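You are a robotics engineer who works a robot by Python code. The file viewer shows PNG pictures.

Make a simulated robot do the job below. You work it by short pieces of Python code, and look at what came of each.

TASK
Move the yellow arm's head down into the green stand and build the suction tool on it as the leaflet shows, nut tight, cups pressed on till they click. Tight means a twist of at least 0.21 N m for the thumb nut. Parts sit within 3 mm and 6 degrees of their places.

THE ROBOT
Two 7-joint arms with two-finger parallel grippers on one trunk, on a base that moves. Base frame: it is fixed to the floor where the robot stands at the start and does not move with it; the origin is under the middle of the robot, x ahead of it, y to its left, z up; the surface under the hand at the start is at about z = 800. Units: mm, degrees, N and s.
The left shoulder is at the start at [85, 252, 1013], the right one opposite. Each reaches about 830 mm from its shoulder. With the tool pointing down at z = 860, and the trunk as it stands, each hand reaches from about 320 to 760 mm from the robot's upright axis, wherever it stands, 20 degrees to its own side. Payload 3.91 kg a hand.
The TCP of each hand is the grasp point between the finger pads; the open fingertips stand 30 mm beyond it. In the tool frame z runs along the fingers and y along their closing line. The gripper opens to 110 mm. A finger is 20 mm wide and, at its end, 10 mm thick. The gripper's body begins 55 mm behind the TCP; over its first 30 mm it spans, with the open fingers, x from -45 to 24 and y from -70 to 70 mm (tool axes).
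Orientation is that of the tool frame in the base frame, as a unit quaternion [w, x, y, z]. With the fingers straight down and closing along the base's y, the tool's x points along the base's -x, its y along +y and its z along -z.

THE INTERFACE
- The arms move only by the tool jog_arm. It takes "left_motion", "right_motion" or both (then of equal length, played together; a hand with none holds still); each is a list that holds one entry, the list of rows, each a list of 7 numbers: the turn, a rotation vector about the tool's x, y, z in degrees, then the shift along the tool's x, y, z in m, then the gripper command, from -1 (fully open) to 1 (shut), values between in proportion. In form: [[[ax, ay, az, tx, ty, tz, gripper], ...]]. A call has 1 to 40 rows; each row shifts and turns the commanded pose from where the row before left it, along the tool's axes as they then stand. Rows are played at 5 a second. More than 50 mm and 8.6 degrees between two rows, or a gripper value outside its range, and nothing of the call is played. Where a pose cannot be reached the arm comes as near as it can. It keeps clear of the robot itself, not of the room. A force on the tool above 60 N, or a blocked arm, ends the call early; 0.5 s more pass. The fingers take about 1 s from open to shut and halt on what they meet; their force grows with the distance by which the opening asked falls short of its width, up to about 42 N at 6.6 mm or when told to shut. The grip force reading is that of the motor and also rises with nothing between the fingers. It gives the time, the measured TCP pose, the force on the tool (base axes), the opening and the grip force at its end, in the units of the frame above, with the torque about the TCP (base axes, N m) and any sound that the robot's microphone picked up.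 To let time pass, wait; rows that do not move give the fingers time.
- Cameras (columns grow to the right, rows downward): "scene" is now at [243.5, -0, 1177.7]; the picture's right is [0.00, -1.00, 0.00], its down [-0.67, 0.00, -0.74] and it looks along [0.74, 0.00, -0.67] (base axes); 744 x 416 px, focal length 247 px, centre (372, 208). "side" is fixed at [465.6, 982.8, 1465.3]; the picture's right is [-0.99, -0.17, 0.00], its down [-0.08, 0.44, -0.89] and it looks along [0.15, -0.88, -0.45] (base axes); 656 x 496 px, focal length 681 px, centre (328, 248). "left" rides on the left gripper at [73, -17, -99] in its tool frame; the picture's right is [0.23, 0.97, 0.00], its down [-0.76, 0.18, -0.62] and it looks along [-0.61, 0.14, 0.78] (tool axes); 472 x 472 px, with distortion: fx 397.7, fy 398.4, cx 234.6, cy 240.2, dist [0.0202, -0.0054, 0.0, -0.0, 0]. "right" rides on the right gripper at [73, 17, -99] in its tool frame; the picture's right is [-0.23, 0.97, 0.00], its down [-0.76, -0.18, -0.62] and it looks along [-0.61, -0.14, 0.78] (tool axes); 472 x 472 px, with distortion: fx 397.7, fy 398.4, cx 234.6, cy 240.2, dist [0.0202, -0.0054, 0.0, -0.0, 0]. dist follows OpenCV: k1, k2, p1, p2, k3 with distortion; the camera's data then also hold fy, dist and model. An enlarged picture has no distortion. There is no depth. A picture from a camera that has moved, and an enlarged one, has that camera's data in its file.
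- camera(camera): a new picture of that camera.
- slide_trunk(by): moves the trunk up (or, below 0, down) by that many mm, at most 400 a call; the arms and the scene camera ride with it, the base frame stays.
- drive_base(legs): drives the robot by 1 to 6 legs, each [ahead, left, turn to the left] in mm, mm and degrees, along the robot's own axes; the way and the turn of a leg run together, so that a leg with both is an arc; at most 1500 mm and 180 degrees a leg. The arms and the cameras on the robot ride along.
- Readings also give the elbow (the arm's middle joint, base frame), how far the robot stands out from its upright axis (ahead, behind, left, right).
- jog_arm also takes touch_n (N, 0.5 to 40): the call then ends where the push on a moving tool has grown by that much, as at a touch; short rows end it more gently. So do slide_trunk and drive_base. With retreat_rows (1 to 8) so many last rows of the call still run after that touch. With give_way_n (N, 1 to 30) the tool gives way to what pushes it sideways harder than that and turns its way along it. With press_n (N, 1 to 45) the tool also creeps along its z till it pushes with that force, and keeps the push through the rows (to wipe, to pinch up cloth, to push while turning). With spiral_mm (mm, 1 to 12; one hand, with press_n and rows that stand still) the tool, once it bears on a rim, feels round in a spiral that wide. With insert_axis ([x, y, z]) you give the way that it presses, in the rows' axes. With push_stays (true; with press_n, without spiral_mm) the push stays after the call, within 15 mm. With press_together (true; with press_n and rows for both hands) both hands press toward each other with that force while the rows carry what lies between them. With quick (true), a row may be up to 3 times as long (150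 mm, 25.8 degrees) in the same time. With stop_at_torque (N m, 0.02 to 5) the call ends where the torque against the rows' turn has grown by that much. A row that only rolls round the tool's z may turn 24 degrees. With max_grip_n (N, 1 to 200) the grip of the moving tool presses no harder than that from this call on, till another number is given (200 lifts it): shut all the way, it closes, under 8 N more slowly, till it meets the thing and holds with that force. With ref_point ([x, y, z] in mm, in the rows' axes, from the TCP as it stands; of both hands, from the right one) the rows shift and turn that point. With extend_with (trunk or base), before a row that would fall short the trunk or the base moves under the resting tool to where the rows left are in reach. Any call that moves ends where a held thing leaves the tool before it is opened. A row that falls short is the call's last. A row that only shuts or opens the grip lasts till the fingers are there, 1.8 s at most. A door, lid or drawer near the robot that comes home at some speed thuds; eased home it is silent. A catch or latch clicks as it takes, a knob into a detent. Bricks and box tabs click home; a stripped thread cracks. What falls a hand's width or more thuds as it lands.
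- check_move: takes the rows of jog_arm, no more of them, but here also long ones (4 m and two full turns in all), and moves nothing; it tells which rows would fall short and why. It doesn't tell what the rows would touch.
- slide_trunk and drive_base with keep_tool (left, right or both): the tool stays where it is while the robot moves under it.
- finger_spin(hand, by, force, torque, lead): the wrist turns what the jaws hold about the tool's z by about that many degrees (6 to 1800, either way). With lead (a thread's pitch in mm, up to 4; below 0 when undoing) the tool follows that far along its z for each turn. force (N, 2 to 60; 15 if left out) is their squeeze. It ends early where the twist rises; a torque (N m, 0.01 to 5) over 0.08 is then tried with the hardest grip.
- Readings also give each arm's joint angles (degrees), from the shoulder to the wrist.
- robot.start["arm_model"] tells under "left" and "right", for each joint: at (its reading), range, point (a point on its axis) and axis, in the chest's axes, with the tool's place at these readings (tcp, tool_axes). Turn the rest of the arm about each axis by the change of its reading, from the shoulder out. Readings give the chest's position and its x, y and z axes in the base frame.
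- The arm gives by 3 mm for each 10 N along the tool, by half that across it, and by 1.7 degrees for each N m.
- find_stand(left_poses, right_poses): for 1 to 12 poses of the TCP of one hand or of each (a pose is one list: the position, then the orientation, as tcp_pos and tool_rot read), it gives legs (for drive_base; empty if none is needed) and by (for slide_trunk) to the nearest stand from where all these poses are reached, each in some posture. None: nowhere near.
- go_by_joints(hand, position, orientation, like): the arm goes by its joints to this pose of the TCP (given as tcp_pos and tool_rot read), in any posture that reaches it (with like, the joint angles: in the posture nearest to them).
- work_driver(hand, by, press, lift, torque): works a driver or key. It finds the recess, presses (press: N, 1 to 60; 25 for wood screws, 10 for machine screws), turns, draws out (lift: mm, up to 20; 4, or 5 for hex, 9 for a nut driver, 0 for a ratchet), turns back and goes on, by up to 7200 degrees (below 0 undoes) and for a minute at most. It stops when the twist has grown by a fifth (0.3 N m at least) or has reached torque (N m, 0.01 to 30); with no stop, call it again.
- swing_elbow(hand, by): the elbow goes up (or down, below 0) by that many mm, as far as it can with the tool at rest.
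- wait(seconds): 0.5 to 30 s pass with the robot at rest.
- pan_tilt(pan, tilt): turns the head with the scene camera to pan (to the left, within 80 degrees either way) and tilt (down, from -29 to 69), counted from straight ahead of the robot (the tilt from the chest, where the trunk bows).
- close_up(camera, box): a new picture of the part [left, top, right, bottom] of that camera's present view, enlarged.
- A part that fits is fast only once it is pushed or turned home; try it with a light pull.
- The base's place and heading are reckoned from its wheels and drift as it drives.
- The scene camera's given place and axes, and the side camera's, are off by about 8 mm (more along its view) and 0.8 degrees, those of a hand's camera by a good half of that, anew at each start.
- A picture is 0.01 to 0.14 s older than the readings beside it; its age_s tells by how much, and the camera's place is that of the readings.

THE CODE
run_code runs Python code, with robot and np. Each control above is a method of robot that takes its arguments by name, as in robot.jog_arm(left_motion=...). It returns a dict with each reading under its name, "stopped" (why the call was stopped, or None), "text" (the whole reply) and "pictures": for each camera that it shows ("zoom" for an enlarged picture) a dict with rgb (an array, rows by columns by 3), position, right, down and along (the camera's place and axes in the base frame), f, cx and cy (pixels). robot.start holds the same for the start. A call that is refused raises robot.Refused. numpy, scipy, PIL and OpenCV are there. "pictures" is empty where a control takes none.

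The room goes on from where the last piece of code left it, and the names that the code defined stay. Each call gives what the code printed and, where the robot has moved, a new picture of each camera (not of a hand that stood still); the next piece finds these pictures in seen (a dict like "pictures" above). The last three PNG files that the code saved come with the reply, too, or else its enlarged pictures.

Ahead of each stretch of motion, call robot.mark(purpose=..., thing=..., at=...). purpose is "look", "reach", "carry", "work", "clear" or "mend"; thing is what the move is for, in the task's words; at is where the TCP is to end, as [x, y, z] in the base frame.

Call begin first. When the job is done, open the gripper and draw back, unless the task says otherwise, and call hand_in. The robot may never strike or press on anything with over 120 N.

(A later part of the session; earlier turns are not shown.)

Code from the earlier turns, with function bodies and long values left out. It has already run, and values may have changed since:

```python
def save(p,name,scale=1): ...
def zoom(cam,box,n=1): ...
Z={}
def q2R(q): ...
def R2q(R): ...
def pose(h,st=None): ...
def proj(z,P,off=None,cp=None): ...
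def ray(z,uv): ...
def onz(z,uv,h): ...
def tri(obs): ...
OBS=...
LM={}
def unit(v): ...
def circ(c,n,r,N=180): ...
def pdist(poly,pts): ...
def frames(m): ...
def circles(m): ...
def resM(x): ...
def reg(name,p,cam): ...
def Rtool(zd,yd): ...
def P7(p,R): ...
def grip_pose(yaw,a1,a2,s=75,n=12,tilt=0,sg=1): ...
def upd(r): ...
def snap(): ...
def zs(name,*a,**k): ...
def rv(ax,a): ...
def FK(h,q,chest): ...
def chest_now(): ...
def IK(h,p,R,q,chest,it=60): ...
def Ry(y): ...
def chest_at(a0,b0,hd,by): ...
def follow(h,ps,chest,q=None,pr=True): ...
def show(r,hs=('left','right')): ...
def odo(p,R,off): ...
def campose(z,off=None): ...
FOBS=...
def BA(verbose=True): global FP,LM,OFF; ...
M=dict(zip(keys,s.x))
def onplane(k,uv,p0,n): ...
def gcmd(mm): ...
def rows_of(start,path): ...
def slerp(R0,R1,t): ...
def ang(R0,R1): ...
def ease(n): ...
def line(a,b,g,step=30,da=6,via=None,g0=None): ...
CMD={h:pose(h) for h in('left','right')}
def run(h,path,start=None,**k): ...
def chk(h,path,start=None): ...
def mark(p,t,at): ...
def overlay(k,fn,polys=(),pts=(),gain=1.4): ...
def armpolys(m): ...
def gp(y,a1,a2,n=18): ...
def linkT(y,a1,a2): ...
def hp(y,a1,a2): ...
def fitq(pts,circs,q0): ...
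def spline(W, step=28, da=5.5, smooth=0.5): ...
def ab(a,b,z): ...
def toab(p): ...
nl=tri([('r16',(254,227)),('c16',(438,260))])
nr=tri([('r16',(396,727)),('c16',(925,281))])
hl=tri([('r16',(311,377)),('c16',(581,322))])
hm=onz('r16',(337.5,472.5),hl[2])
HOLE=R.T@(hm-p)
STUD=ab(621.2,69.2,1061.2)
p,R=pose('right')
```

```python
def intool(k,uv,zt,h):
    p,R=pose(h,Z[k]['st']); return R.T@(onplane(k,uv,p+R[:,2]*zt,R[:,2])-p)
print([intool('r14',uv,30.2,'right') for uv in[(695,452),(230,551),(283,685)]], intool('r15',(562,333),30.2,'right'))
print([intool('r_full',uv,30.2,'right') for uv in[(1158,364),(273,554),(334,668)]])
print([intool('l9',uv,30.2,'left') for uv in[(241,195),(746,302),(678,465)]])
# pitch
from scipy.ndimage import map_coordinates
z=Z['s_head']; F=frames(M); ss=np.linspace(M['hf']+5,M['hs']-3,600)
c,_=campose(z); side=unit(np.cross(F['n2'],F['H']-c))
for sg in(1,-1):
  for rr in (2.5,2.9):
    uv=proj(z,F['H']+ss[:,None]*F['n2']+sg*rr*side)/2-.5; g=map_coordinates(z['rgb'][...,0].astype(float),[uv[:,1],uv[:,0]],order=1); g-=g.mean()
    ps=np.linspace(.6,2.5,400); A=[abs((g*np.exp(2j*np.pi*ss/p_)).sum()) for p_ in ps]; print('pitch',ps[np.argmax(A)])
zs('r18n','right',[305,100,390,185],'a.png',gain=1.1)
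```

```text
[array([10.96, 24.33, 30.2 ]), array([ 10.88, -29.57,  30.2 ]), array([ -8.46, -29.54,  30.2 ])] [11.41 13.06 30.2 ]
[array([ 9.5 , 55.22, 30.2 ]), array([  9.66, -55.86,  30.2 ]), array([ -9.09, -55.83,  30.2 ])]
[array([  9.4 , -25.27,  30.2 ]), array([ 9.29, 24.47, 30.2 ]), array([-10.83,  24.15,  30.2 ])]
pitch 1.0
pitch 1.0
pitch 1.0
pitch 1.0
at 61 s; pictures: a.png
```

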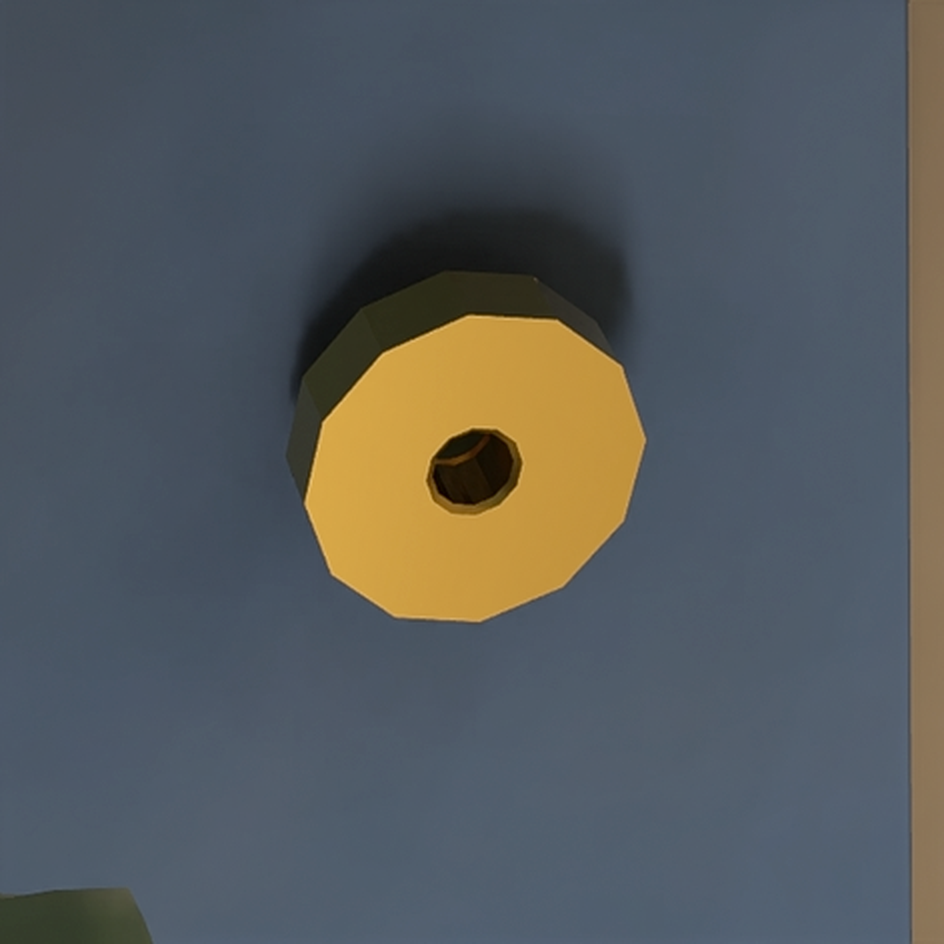

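```python
for k,z in Z.items():
    if z['cam'] in('left','right') and 'st' in z:
        p,R=pose(z['cam'],z['st']); print(k,R.T@(z['position']-p),(R.T@z['along']*100).round(1),(R.T@z['right']*100).round(1),z['f'],z['cx'],z['cy'])
V=np.array([onz('r18n',uv,827.3) for uv in[(470,315),(557,320),(622,366),(646,441),(625,521),(563,587),(480,622),(395,617),(331,574),(305,502),(323,421),(384,353)]])
c=V.mean(0); print(c,np.linalg.norm(V-c,axis=1),np.degrees(np.arctan2(V[:,1]-c[1],V[:,0]-c[0]))%30)
```

```text
l_all [  74.    -17.3  -100.75] [-60.6  14.2  78.3] [22.8 97.4 -0.1] 599.9 325.3 336.8
r_all [ 73.7   18.9  -99.96] [-60.6 -14.3  78.2] [-23.1  97.3  -0.1] 630.3 93.6 377.3
l_full [  74.    -17.3  -100.75] [-60.6  14.2  78.3] [22.8 97.4 -0.1] 400.2 234.5 240.0
r_full [ 73.7   18.9  -99.96] [-60.6 -14.3  78.2] [-23.1  97.3  -0.1] 400.2 234.5 240.0
r2 [ 74.45  17.53 -99.16] [-60.7 -14.1  78.2] [-22.7  97.4  -0.1] 589.0 198.7 353.3
l2 [ 73.84 -17.57 -99.85] [-60.7  14.2  78.2] [22.7 97.4 -0. ] 571.9 334.9 342.7
l3 [ 73.01 -17.89 -97.5 ] [-60.6  13.9  78.3] [22.6 97.4  0.2] 400.2 234.5 240.0
r6 [ 73.26  17.3  -99.46] [-60.7 -14.1  78.2] [-22.7  97.4   0. ] 1039.5 -144.5 314.4
r7 [ 73.16  17.3  -99.6 ] [-60.5 -14.2  78.3] [-22.7  97.4   0.1] 1039.5 -144.5 314.4
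l8 [ 73.91 -17.83 -97.95] [-60.6  14.   78.3] [22.6 97.4  0.2] 723.9 226.2 362.6
r8 [ 73.38  17.48 -99.41] [-60.7 -14.3  78.2] [-22.7  97.4   0.2] 1039.5 -144.5 314.4
l9 [  73.77  -17.36 -100.25] [-60.7  13.9  78.2] [22.7 97.4  0.3] 723.5 226.2 272.3
l10 [  73.71  -17.44 -100.25] [-60.7  13.9  78.2] [22.7 97.4  0.2] 723.5 226.2 272.3
l11 [ 73.76 -17.3  -97.93] [-60.7  14.1  78.2] [22.6 97.4  0. ] 723.5 226.2 272.3
r14 [ 75.09  16.08 -99.6 ] [-60.9 -14.1  78.1] [-22.6  97.4   0. ] 649.1 235.3 389.5
r15 [ 74.88  18.12 -98.58] [-60.9 -14.1  78. ] [-22.6  97.4   0. ] 570.8 235.3 300.0
r16 [ 74.03  15.9  -97.46] [-60.7 -14.1  78.2] [-22.6  97.4   0.1] 571.3 164.2 300.1
r17 [ 73.64  17.79 -99.54] [-60.6 -14.2  78.3] [-22.7  97.4   0.1] 571.3 164.2 300.1
r18 [ 74.84  16.21 -99.46] [-60.8 -14.3  78.1] [-22.8  97.4   0.1] 571.3 164.2 300.1
r18n [ 74.84  16.21 -99.46] [-60.8 -14.3  78.1] [-22.8  97.4   0.1] 2216.7 -391.2 777.8
[ 669.6  -215.42  827.3 ] [13.97 13.96 13.97 13.97 14.09 14.02 14.03 14.   14.03 13.98 14.06 13.94] [13.24 13.5  13.46 13.02 13.39 13.36 13.49 13.17 13.14 12.91 13.05 13.29]
at 61 s; pictures: none, as the robot has not moved
```

```python
CT={'left':np.array([73.4,-17.3,-99.2]),'right':np.array([73.4,17.3,-99.2])}
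def tcp_from(k):
    z=Z[k]; h=z['cam']; R=pose(h,z['st'])[1]; return z['position']-R@CT[h]
def tpose(h):
    z=robot.camera(camera=h)['pictures'][h]; R=pose(h)[1]; return np.array(z['position'])-R@CT[h],R
for ks,l_,r_ in[(['c_lf','l_full','c_rf','r_full'],'l_full','r_full'),(['c2h','s2f'],'l2','r2')]:
    a_,b_=tcp_from(l_),tcp_from(r_)
    for k in ks: Z[k]['st']=dict(Z[k]['st'],left_tcp_pos=a_,right_tcp_pos=b_)
for k in['r14','l9','r15','l8']: Z[k]['st']=dict(Z[k]['st'],**{Z[k]['cam']+'_tcp_pos':tcp_from(k)})
FOBS+=[('r14','right',1,1,(695,452)),('r14','right',1,-1,(230,551)),('r14','right',-1,-1,(283,685)),('l9','left',1,-1,(241,195)),('l9','left',1,1,(746,302)),('l9','left',-1,1,(678,465))]
OBS['l8']=dict(SA=(444,413),SM=(468.5,313.5),SB=(494.5,205.5))
OBS['l9']=dict(SA=(449,509),SM=(481.5,394),SB=(518,264))
OBS['r14']=dict(BL=(448,342),BM=(471,436),BR=(492.5,522),NL=(399,189),NR=(525,682))
OBS['r18n']=dict(NUT=(475,472))
OBS['r16']=dict(STUD1=(666.5,302),HL1=(311,377),NL1=(254,227),NR1=(396,727),HM1=(337.5,472.5),NUT=(771,240),MFR=(862,434))
OBS['s16']=dict(STUD1=(437,480),HL1=(716.5,384),NL1=(654,366),HM1=(754,353.5))
OBS['c16']=dict(HL1=(581,322),NL1=(438,260),NR1=(925,281))
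OBS['l3']=dict(STUD0=(420,620),PINB0=(437.5,511))
OBS['l11']=dict(HA2=(439,507.5),HM2=(471,393),STUD2=(375.5,662.5),CUPR=(768,211))
OBS['c11']=dict(HA2=(592,330),STUD2=(790,424))
OBS['s11']=dict(HA2=(554,320),HM2=(512,352))
BA(['NUT','CUPL','CUPR','STAND','STUD1','MFR'])
print(toab(LM['STUD1']),toab(LM['NUT']),toab(LM['CUPR']),toab(LM['STAND']))
for h in('left','right'): print(h,tpose(h)[0]-CMD[h][0])
```

```text
cost 193.52485844715727 n 272 FP [ 9.6   0.54 31.34]
scene [-0.43 -3.11 -9.23  0.    0.56  0.23] [0.3  0.42 0.22 0.04 0.04 0.02]
side [ 6.05  6.82 -2.82 -0.13  0.11 -0.16] [0.75 0.71 0.63 0.03 0.04 0.03]
left [-0.61 -1.76  6.36  0.01 -0.43  0.17] [0.15 0.31 0.45 0.04 0.04 0.05]
right [ 0.84  0.76 -3.4  -0.28 -0.49 -0.08] [0.15 0.28 0.41 0.03 0.03 0.04]
odo [ 0.28 -1.24  0.07  0.02 -0.04  0.1 ] [0.32 0.39 0.23 0.02 0.02 0.03]
('s_elb', 'CUPR', array([-7.89,  0.37]))
('s_base', 'PNL', array([-3.78,  0.  ]))
('l2', 'PNL', array([ 0.48, -5.26]))
('l8', 'SA', array([3.61, 4.6 ]))
('l8', 'SM', array([3.37, 4.39]))
('l8', 'SB', array([3.81, 3.35]))
('l9', 'SB', array([-2.77, -3.88]))
('r16', 'NUT', array([-1.88,  4.6 ]))
('r16', 'MFR', array([-3.66,  3.74]))
('c_lf', ('left', 1, 1), array([-3.57, -0.38]))
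('l_full', ('left', 1, 1), array([-3.91, -0.73]))
('l_full', ('left', -1, 1), array([-3.54,  1.13]))
('l_full', ('left', 1, -1), array([-6.23,  0.3 ]))
('l_full', ('left', -1, -1), array([-6.87,  2.68]))
('r_full', ('right', -1, 1), array([-0.6 , -4.12]))
('r_full', ('right', -1, -1), array([0.52, 4.32]))
('r14', ('right', 1, 1), array([-4.76, -2.47]))
('r14', ('right', -1, -1), array([-1.41, -4.15]))
('l9', ('left', 1, 1), array([-3.88, -1.22]))
('l9', ('left', -1, 1), array([ 1.55, -5.95]))
CUPL [741.86 200.75 834.32] [0.3  0.27 0.5 ]
CUPR [ 709.46 -142.31  834.63] [0.24 0.26 0.51]
MFR [ 683.2  -319.06  810.84] [0.28 0.37 0.53]
NUT [ 670.31 -215.37  826.72] [0.15 0.22 0.54]
STAND [620.37 -93.68 979.84] [0.27 0.33 0.5 ]
STUD1 [ 619.71  -93.65 1059.8 ] [0.17 0.35 0.51]
[ 622.95   68.84 1059.8 ] [703.15 -35.77 826.72] [722.19  44.9  834.63] [623.59  68.99 979.84]
left [ 0.73 -3.43 -1.43]
right [-0.11  1.27 -0.34]
at 61 s; pictures: none, as the robot has not moved
```

```python
go=gcmd(44); p,R=CMD['right']; yn=-1.7
tgt=np.r_[LM['NUT'][:2],897]; na=toab(tgt)
pathR=spline([(p,R,go),(p+[0,0,38],Ry(-100),go),(ab(670,5,1100),Ry(-55),go),(ab(na[0],na[1]-3,1020),Ry(yn),go),(tgt,Ry(yn),go)],step=24,da=6,smooth=0.5)
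chk('right',pathR+[(tgt-[0,0,50],Ry(yn),1),(tgt+[0,0,150],Ry(yn),1),(ab(623,69,1105),Ry(yn),1)])
mark('clear','blue bar',p+[0,0,38])
r=run('right',[(p,R,go)])
mark('reach','thumb nut',np.r_[LM['NUT'][:2],848])
r=run('right',pathR)
zs('r19','right',[110,40,370,300],'a.png'); overlay('r19','a.png',[],[LM['NUT']],gain=1.4)
zs('c19','scene',[350,125,474,225],'b.png')
```

```text
every row is in reach
t 61.9 stopped: None
right pos [621.6, -93.9, 1068.4] rot [0.0, 0.794, 0.607, 0.001] F [0.2, -0.1, 0.2] T [0.01, 0.04, 0.01] open 43.9 grip 0.1 q [138.4, 14.0, -96.9, 75.7, -70.6, 93.0, -27.4] elbow [389.9, -300.6, 1231.1]
  > left_mean force: [-0.09, -0.06, -0.27]
  > right_mean force: [-0.09, -0.07, 1.02]
  > right joints allow a turn about the tool's z of: [220.0, -140.0]
  err [ 1.08 -0.4  -1.1 ] [ 0.07 -0.09 -0.21] chest [144.5, 72.9, 1130.0] base [100.5, 84.7, -13.7]
t 67.2 stopped: None
right pos [671.7, -213.3, 895.2] rot [0.0, 0.016, 1.0, 0.0] F [0.1, 0.8, -0.3] T [0.0, 0.0, 0.0] open 43.9 grip 0.1 q [117.4, 21.3, -95.8, 65.1, -88.0, 84.3, -148.0] elbow [389.0, -340.3, 1114.5]
  > right joints allow a turn about the tool's z of: [320.0, -20.0]
  err [ 1.39  2.07 -1.8 ] [ 0.    0.   -0.13] chest [144.8, 73.6, 1130.2] base [100.5, 84.7, -13.7]
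at 67 s; pictures: scene, right, side, a.png, b.png
```

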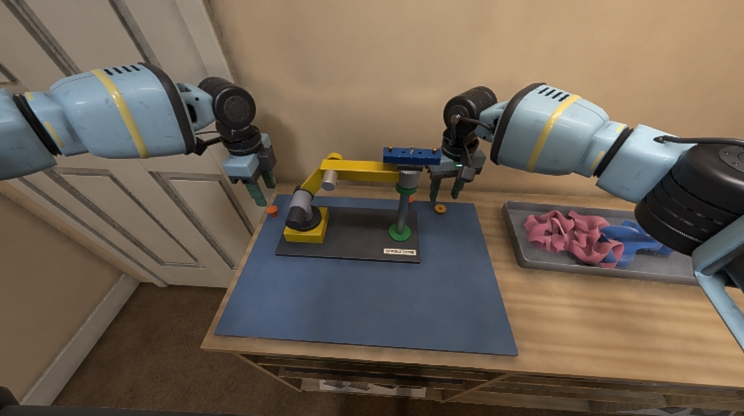

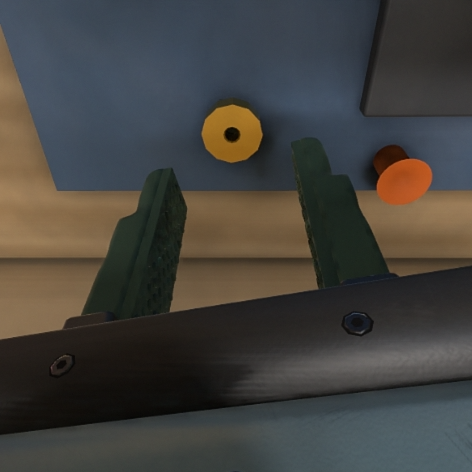

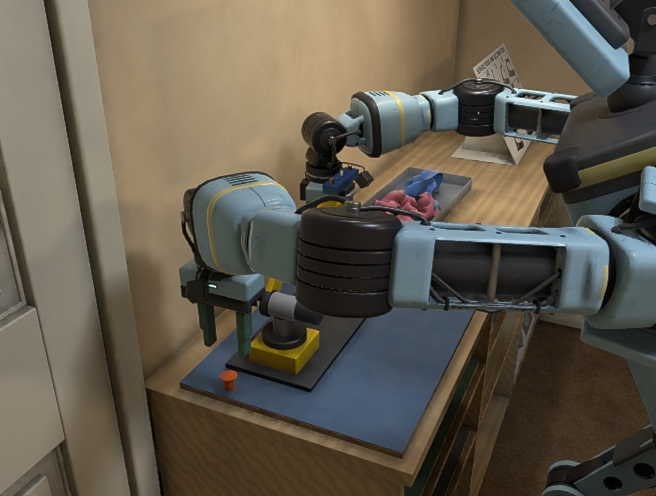

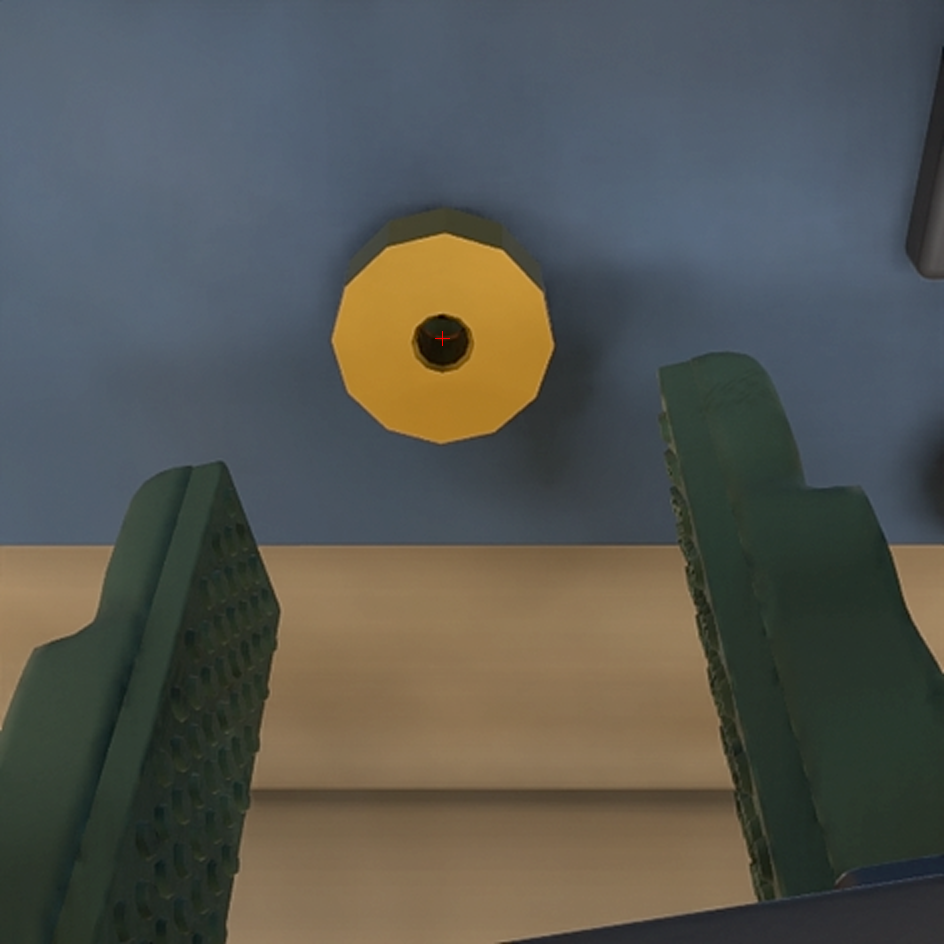

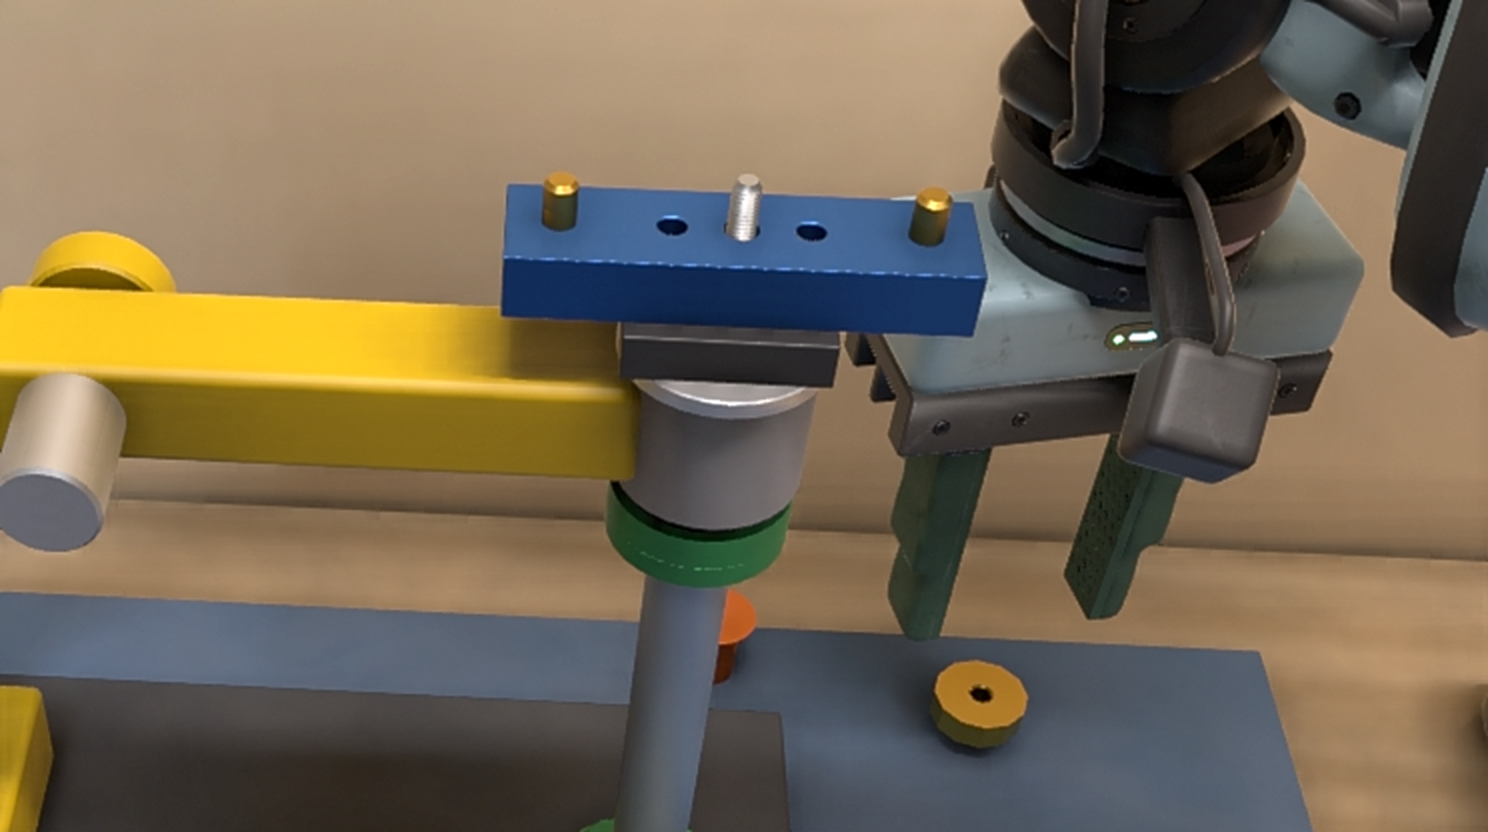

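```python
def toolview(k):
    z=dict(Z[k]); h=z['cam']; s=1 if h=='left' else -1
    z.pop('_R',None); z['old']=False; z['position']=CT[h]; al=unit([-.607,.1415*s,.782]); ri=unit([.227*s,.974,0]); z.update(along=al,right=ri,down=np.cross(al,ri)); return z
tv=toolview('r19')
fc=np.array([onz(tv,uv,30.6) for uv in[(658,367),(222,460),(281,608)]]); print(fc)
FC={'right':np.array([(fc[1,0]+fc[2,0])/2,(fc[0,1]+fc[1,1])/2,0])}; print(FC)
uvs=[(444,233),(502,249),(544,292),(554,346),(537,398),(495,433),(442,444),(389,429),(349,393),(332,340),(345,287),(387,247)]
for h in(68,69,70):
    V=np.array([onz(tv,uv,h) for uv in uvs]); c=V.mean(0); print(c,np.linalg.norm(V-c,axis=1).mean(),(np.degrees(np.arctan2(V[:,1]-c[1],V[:,0]-c[0]))%30).mean())
print(tpose('right')[0])
```

```text
[[ 10.2   22.87  30.6 ]
 [ 10.22 -22.23  30.6 ]
 [ -8.69 -21.88  30.6 ]]
{'right': array([0.77, 0.32, 0.  ])}
[ 1.25 -1.45 68.  ] 13.889947759549713 14.516061135601335
[ 0.82 -1.57 69.  ] 13.971493149993451 14.516061135601324
[ 0.39 -1.69 70.  ] 14.053038540437198 14.516061135601342
[ 672.61 -213.74  894.3 ]
at 67 s; pictures: none, as the robot has not moved
```

```python
p,R=CMD['right']
t=p+R@np.array([0.5,-1.8,46.5])
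r=run('right',line((p,R),(t,Ry(yn+0.4)),gcmd(39),step=9))
zs('r20','right',[140,100,340,300],'a.png',gain=1.6)
zs('c20','scene',[400,165,490,225],'b.png',gain=1.6)
```

```text
t 68.7 stopped: None
right pos [671.1, -218.2, 850.6] rot [0.0, 0.011, 1.0, 0.001] F [1.0, -0.3, 0.3] T [0.0, -0.04, 0.0] open 38.3 grip 0.2 q [113.3, 20.9, -97.0, 63.7, -90.2, 80.3, -149.2] elbow [393.5, -341.6, 1091.7]
  > right joints allow a turn about the tool's z of: [320.0, -20.0]
  err [ 1.34 -1.04  0.1 ] [ 0.11 -0.    0.04] chest [144.8, 73.5, 1130.2] base [100.4, 84.7, -13.7]
at 69 s; pictures: scene, right, side, a.png, b.png
```

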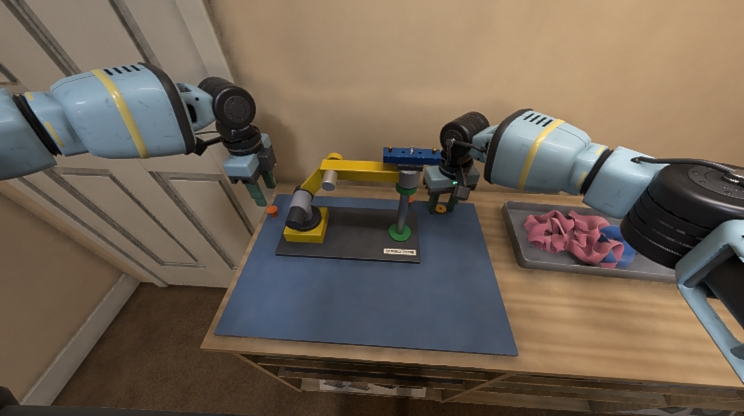

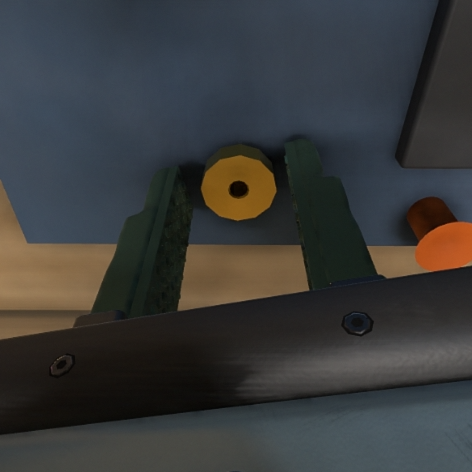

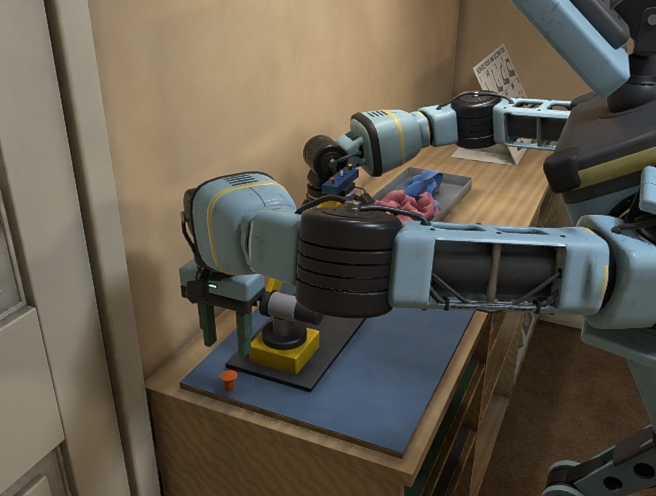

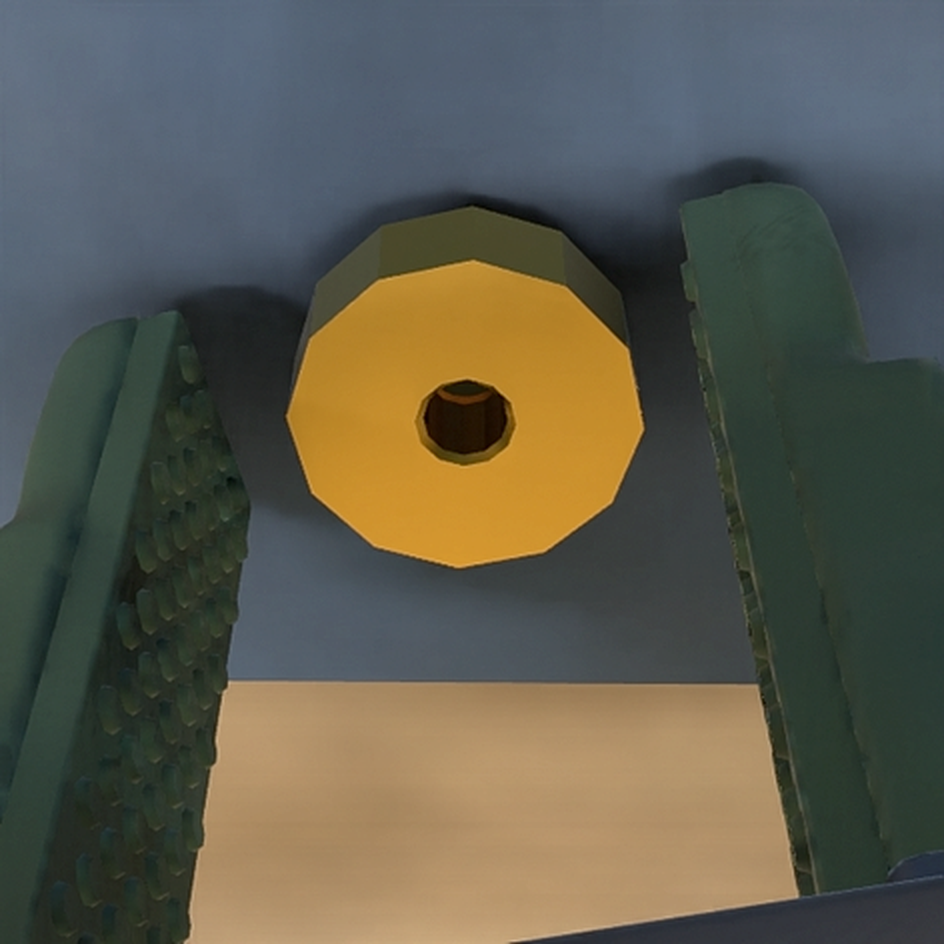

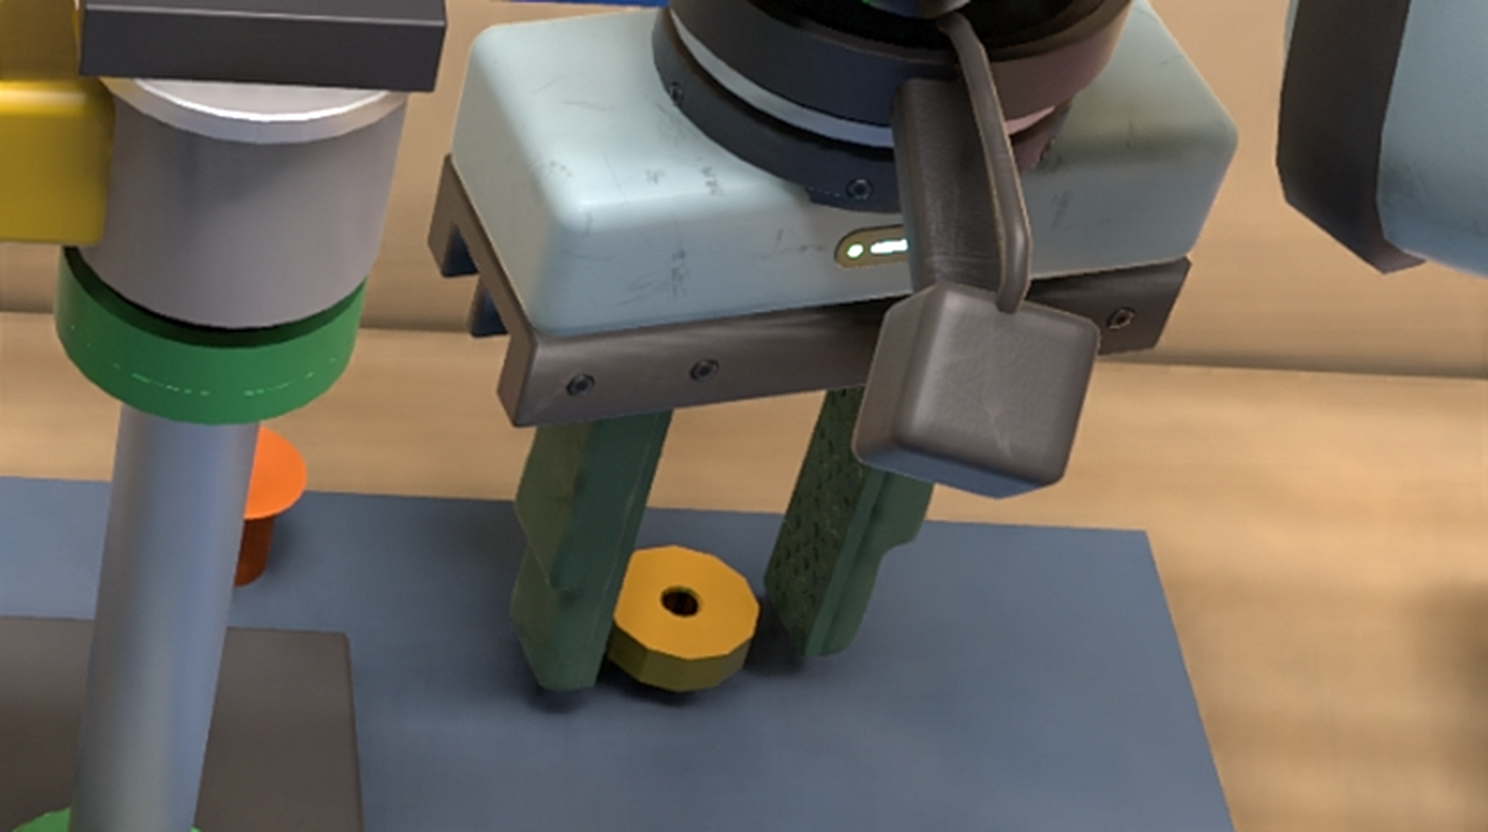

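```python
tv=toolview('r20')
uvs=[(473,260),(566,285),(629,349),(645,428),(614,502),(546,553),(460,569),(375,546),(312,492),(286,416),(307,338),(379,279)]
for h in(21,22,23,24):
    V=np.array([onz(tv,uv,h) for uv in uvs]); c=V.mean(0); print(c,np.linalg.norm(V-c,axis=1).mean())
print(np.array([onz(tv,uv,30.6) for uv in[(679,204),(180,309),(251,505)]]))
c=onz(tv,(465.5,421.5),22.7)
if np.linalg.norm(c[:2]-[.5,.3])<1.2:
    r=run('right',[(*CMD['right'],1)],max_grip_n=25)
    zs('r21','right',[140,100,340,300],'a.png',gain=1.6)
```

```text
[ 0.7   1.49 21.  ] 13.722172281798253
[ 0.1   1.36 22.  ] 13.833432589568714
[-0.5   1.22 23.  ] 13.944692897339172
[-1.1   1.08 24.  ] 14.05595320510963
[[ 10.11  20.25  30.6 ]
 [ 10.26 -19.47  30.6 ]
 [ -8.87 -19.49  30.6 ]]
t 69.9 stopped: None
right pos [671.1, -218.1, 850.7] rot [0.0, 0.011, 1.0, 0.001] F [0.4, -0.4, 0.1] T [-0.02, -0.03, 0.0] open 26.5 grip 22.9 q [113.3, 20.9, -97.0, 63.7, -90.2, 80.3, -149.2] elbow [390.9, -341.8, 1090.9]
  > left_mean force: [-0.07, -0.12, 0.14]
  > right_mean force: [0.03, 0.09, -0.1]
  > right joints allow a turn about the tool's z of: [320.0, -20.0]
  err [ 1.34 -0.94  0.2 ] [ 0.11 -0.    0.04] chest [144.8, 73.6, 1130.2] base [100.4, 84.7, -13.7]
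at 70 s; pictures: scene, right, side, a.png
```

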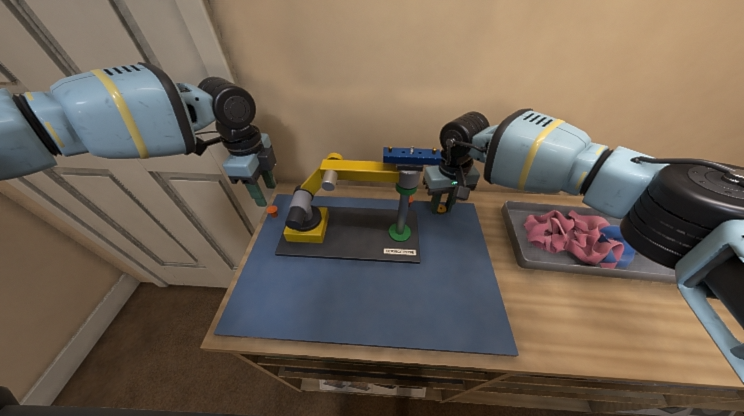

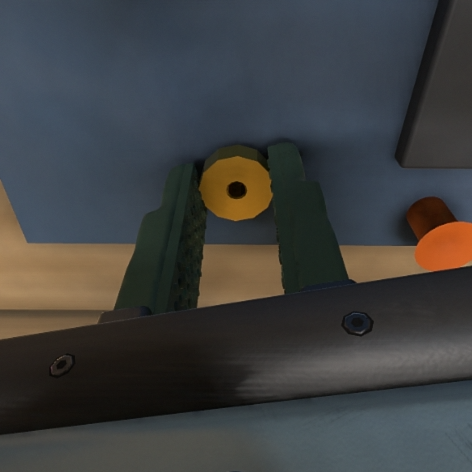

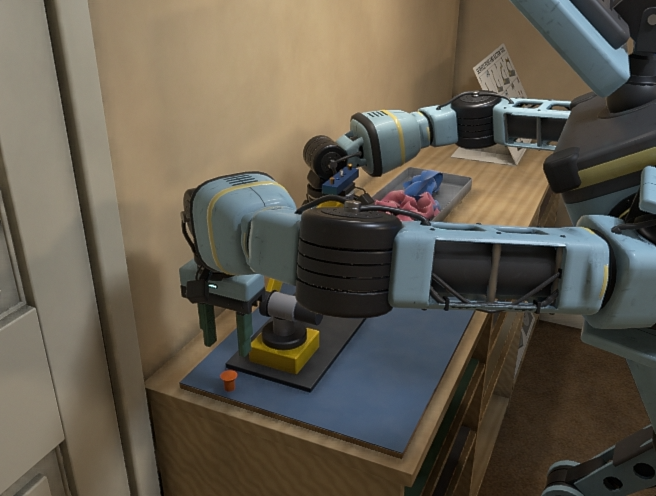

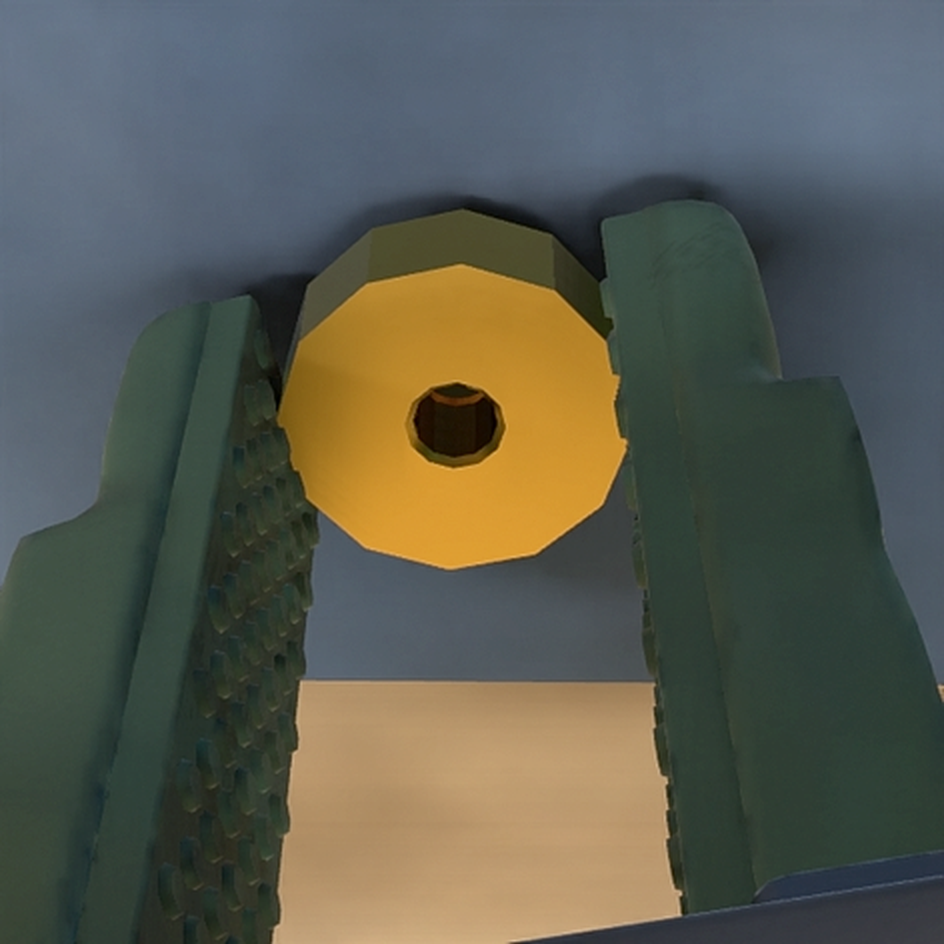

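```python
mark('carry','thumb nut',np.r_[LM['STUD1'][:2],1099])
p,R=CMD['right']; pa=toab(p)
path=spline([(p,R,1),(ab(pa[0],pa[1],1040),R,1),(ab(675,5,1128),R,1),(ab(622,68.3,1130),R,1)],smooth=0.9)
r=run('right',path)
zs('r22','right',[140,60,340,260],'a.png',gain=1.4)
zs('c22','scene',[350,100,474,180],'b.png')
zs('s22','side',[290,125,400,208],'c.png')
```

```text
t 73.1 stopped: None
right pos [618.6, -94.2, 1127.7] rot [0.0, 0.011, 1.0, 0.0] F [-0.7, 0.4, 0.8] T [-0.01, 0.01, 0.0] open 26.5 grip 22.8 q [138.9, 12.3, -87.3, 70.1, -73.1, 103.4, -132.1] elbow [391.3, -286.8, 1240.4]
  > right joints allow a turn about the tool's z of: [330.0, -40.0]
  err [-0.05 -0.27 -2.3 ] [0.   0.   0.04] chest [145.3, 73.7, 1130.3] base [100.4, 84.7, -13.7]
at 73 s; pictures: scene, right, side, a.png, b.png, c.png
```

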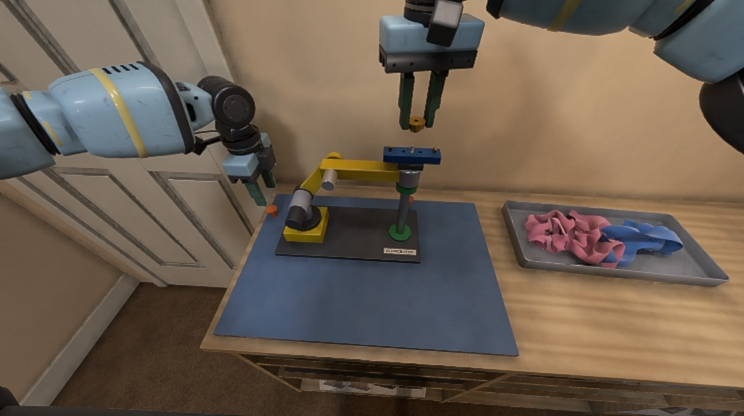

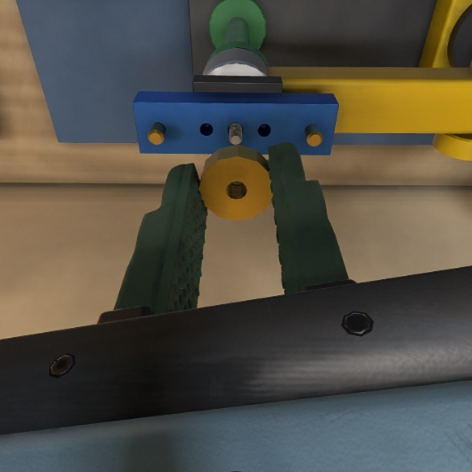

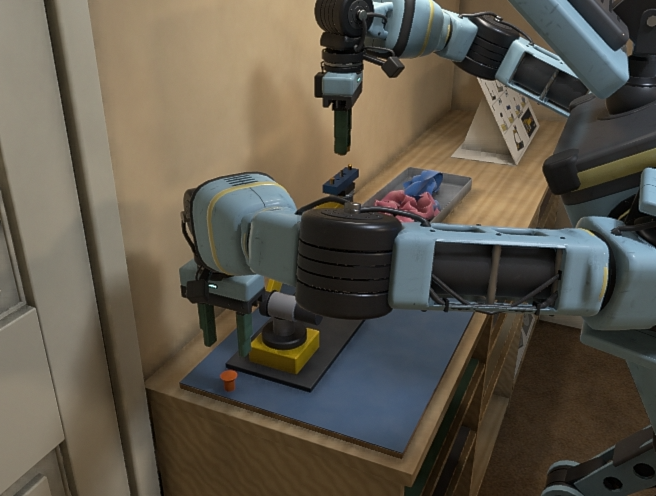

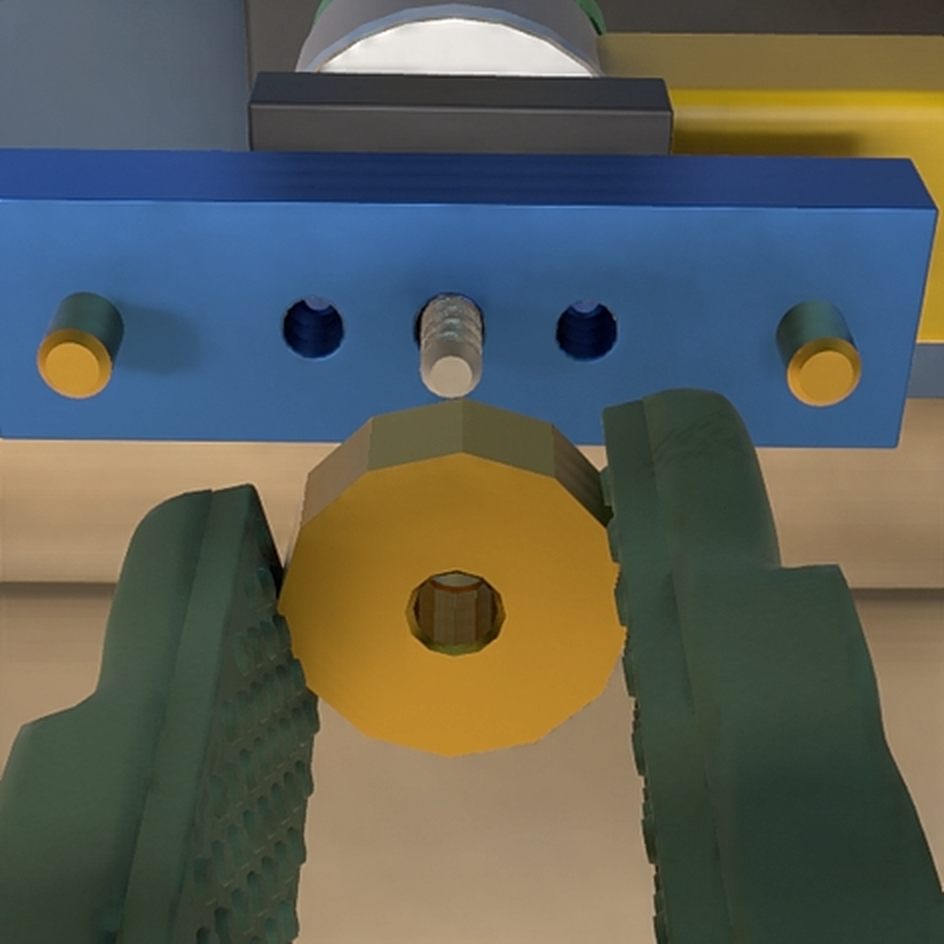

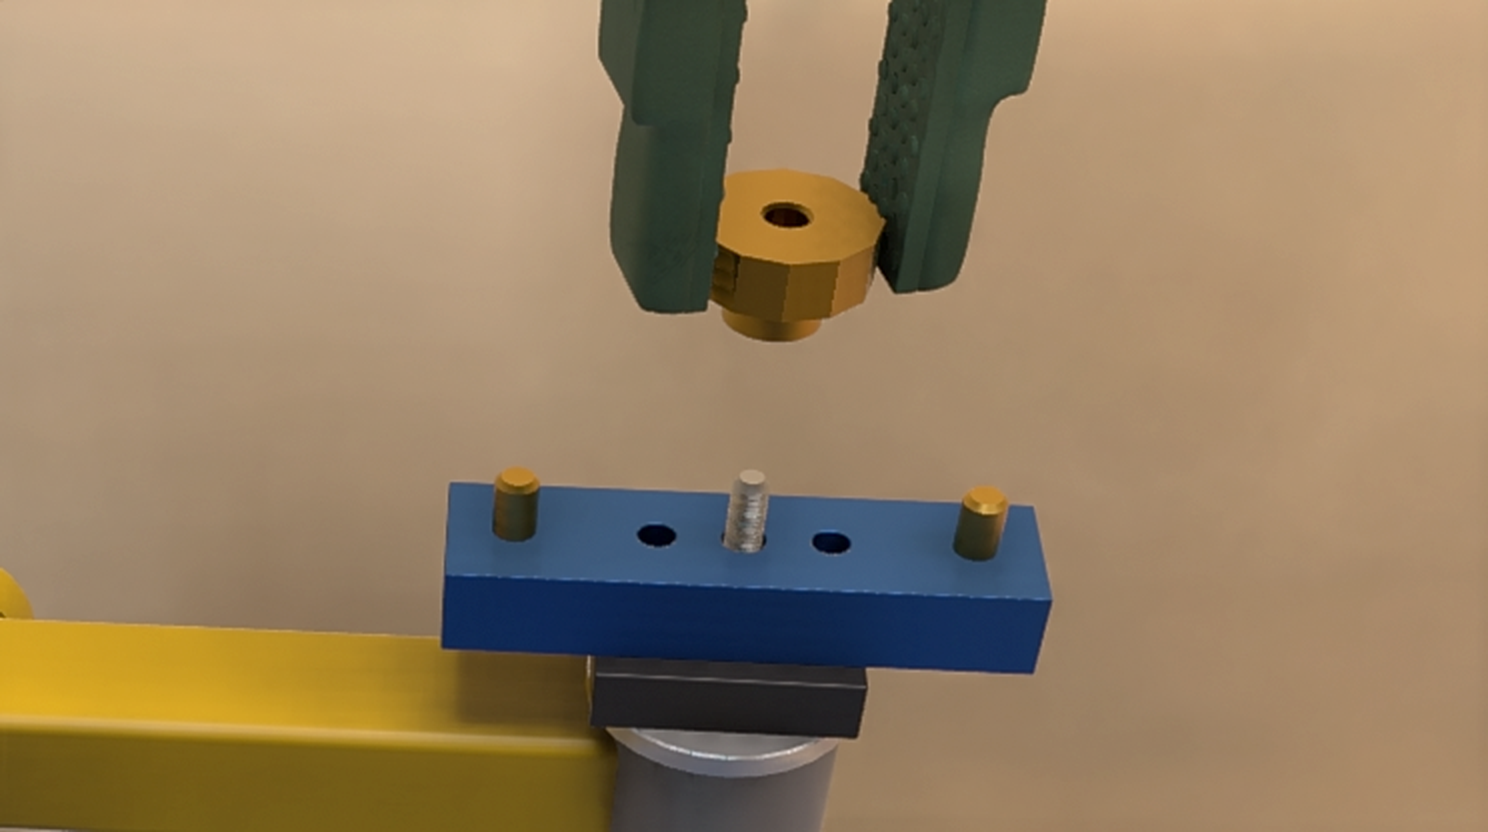

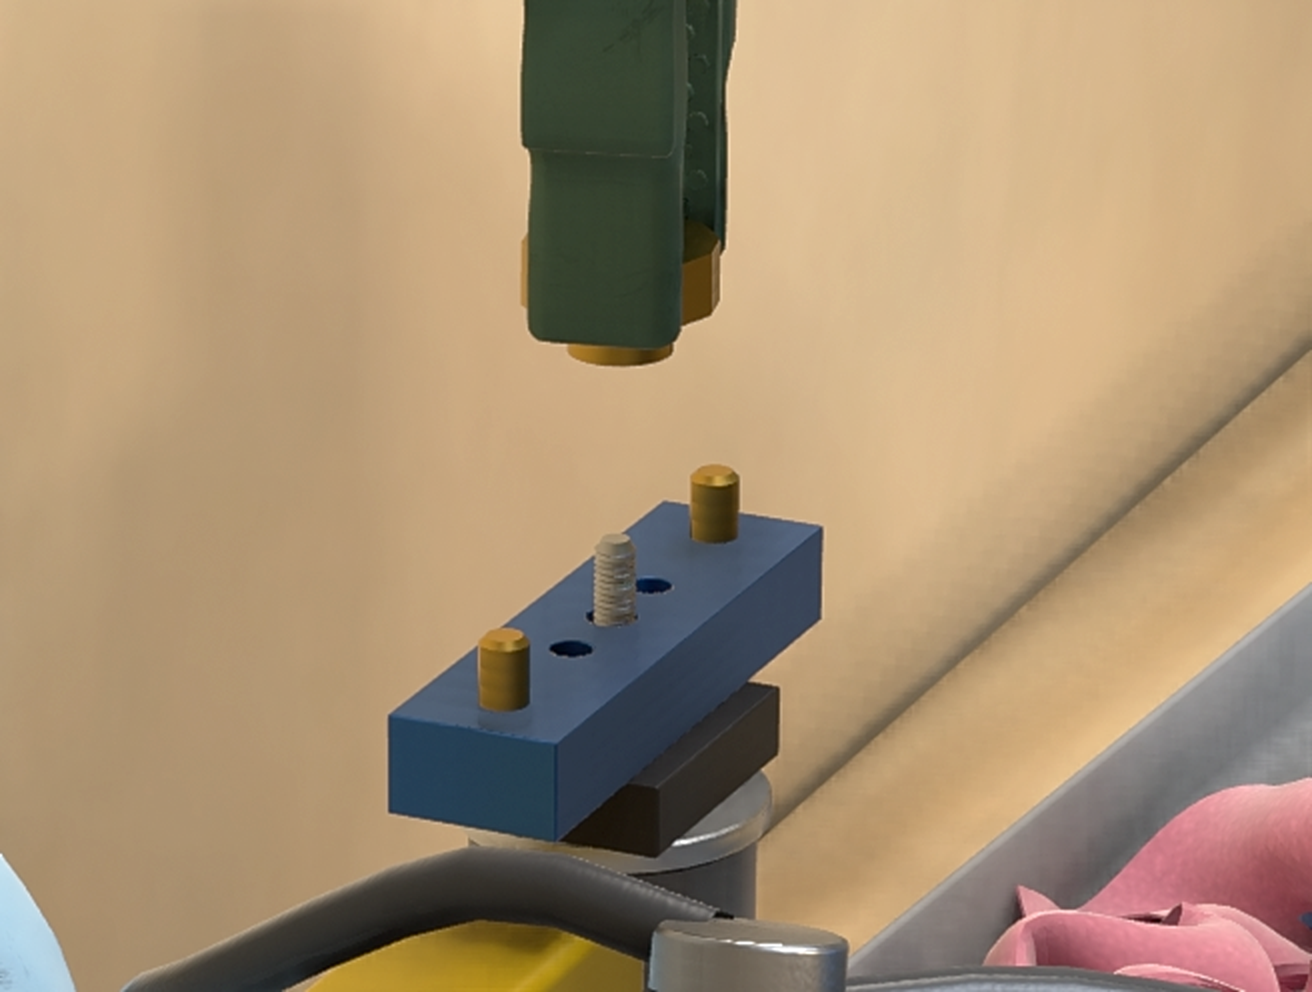

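```python
st=tri([('r22',(451.5,374)),('c22',(752,477))]); nt=tri([('r22',(455,613)),('c22',(786.5,214.5))])
print(toab(st),toab(nt),toab(nt-st)); print(proj('s22',st)-(615,539),proj('s22',nt-[0,0,16])-(620,348))
print(proj('r22',st),proj('c22',st),proj('r22',nt),proj('c22',nt))
s2=tri([('s22',(615,539)),('c22',(752,477))]); n2=tri([('s22',(620,348.5)),('c22',(771.5,317))]); print(toab(n2-s2))
```

```text
[ 621.68   69.   1060.71] [ 621.04   69.63 1105.09] [-0.64  0.63 44.38]
[ 8.52 -3.76] [ 8.5 -1.6]
[450.74 373.83] [751.53 476.9 ] [455.38 613.09] [786.71 214.55]
[-0.79  0.73 28.52]
at 73 s; pictures: none, as the robot has not moved
```

```python
p,R=CMD['right']
r=run('right',line((p,R),(p+ab(0.6,-0.6,-23.5),R),1,step=6))
zs('c23','scene',[350,100,474,180],'b.png')
zs('s23','side',[290,125,400,208],'c.png')
```

```text
t 74.3 stopped: None
right pos [620.7, -95.3, 1105.4] rot [0.0, 0.011, 1.0, 0.001] F [0.0, -0.7, -0.4] T [-0.02, 0.0, -0.01] open 26.5 grip 22.7 q [136.9, 13.3, -87.9, 72.4, -74.3, 101.4, -131.2] elbow [393.7, -295.7, 1228.1]
  > right joints allow a turn about the tool's z of: [330.0, -40.0]
  err [ 1.63 -0.63 -1.1 ] [ 0.11 -0.    0.04] chest [145.4, 73.5, 1130.3] base [100.5, 84.7, -13.7]
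at 74 s; pictures: scene, right, side, b.png, c.png
```

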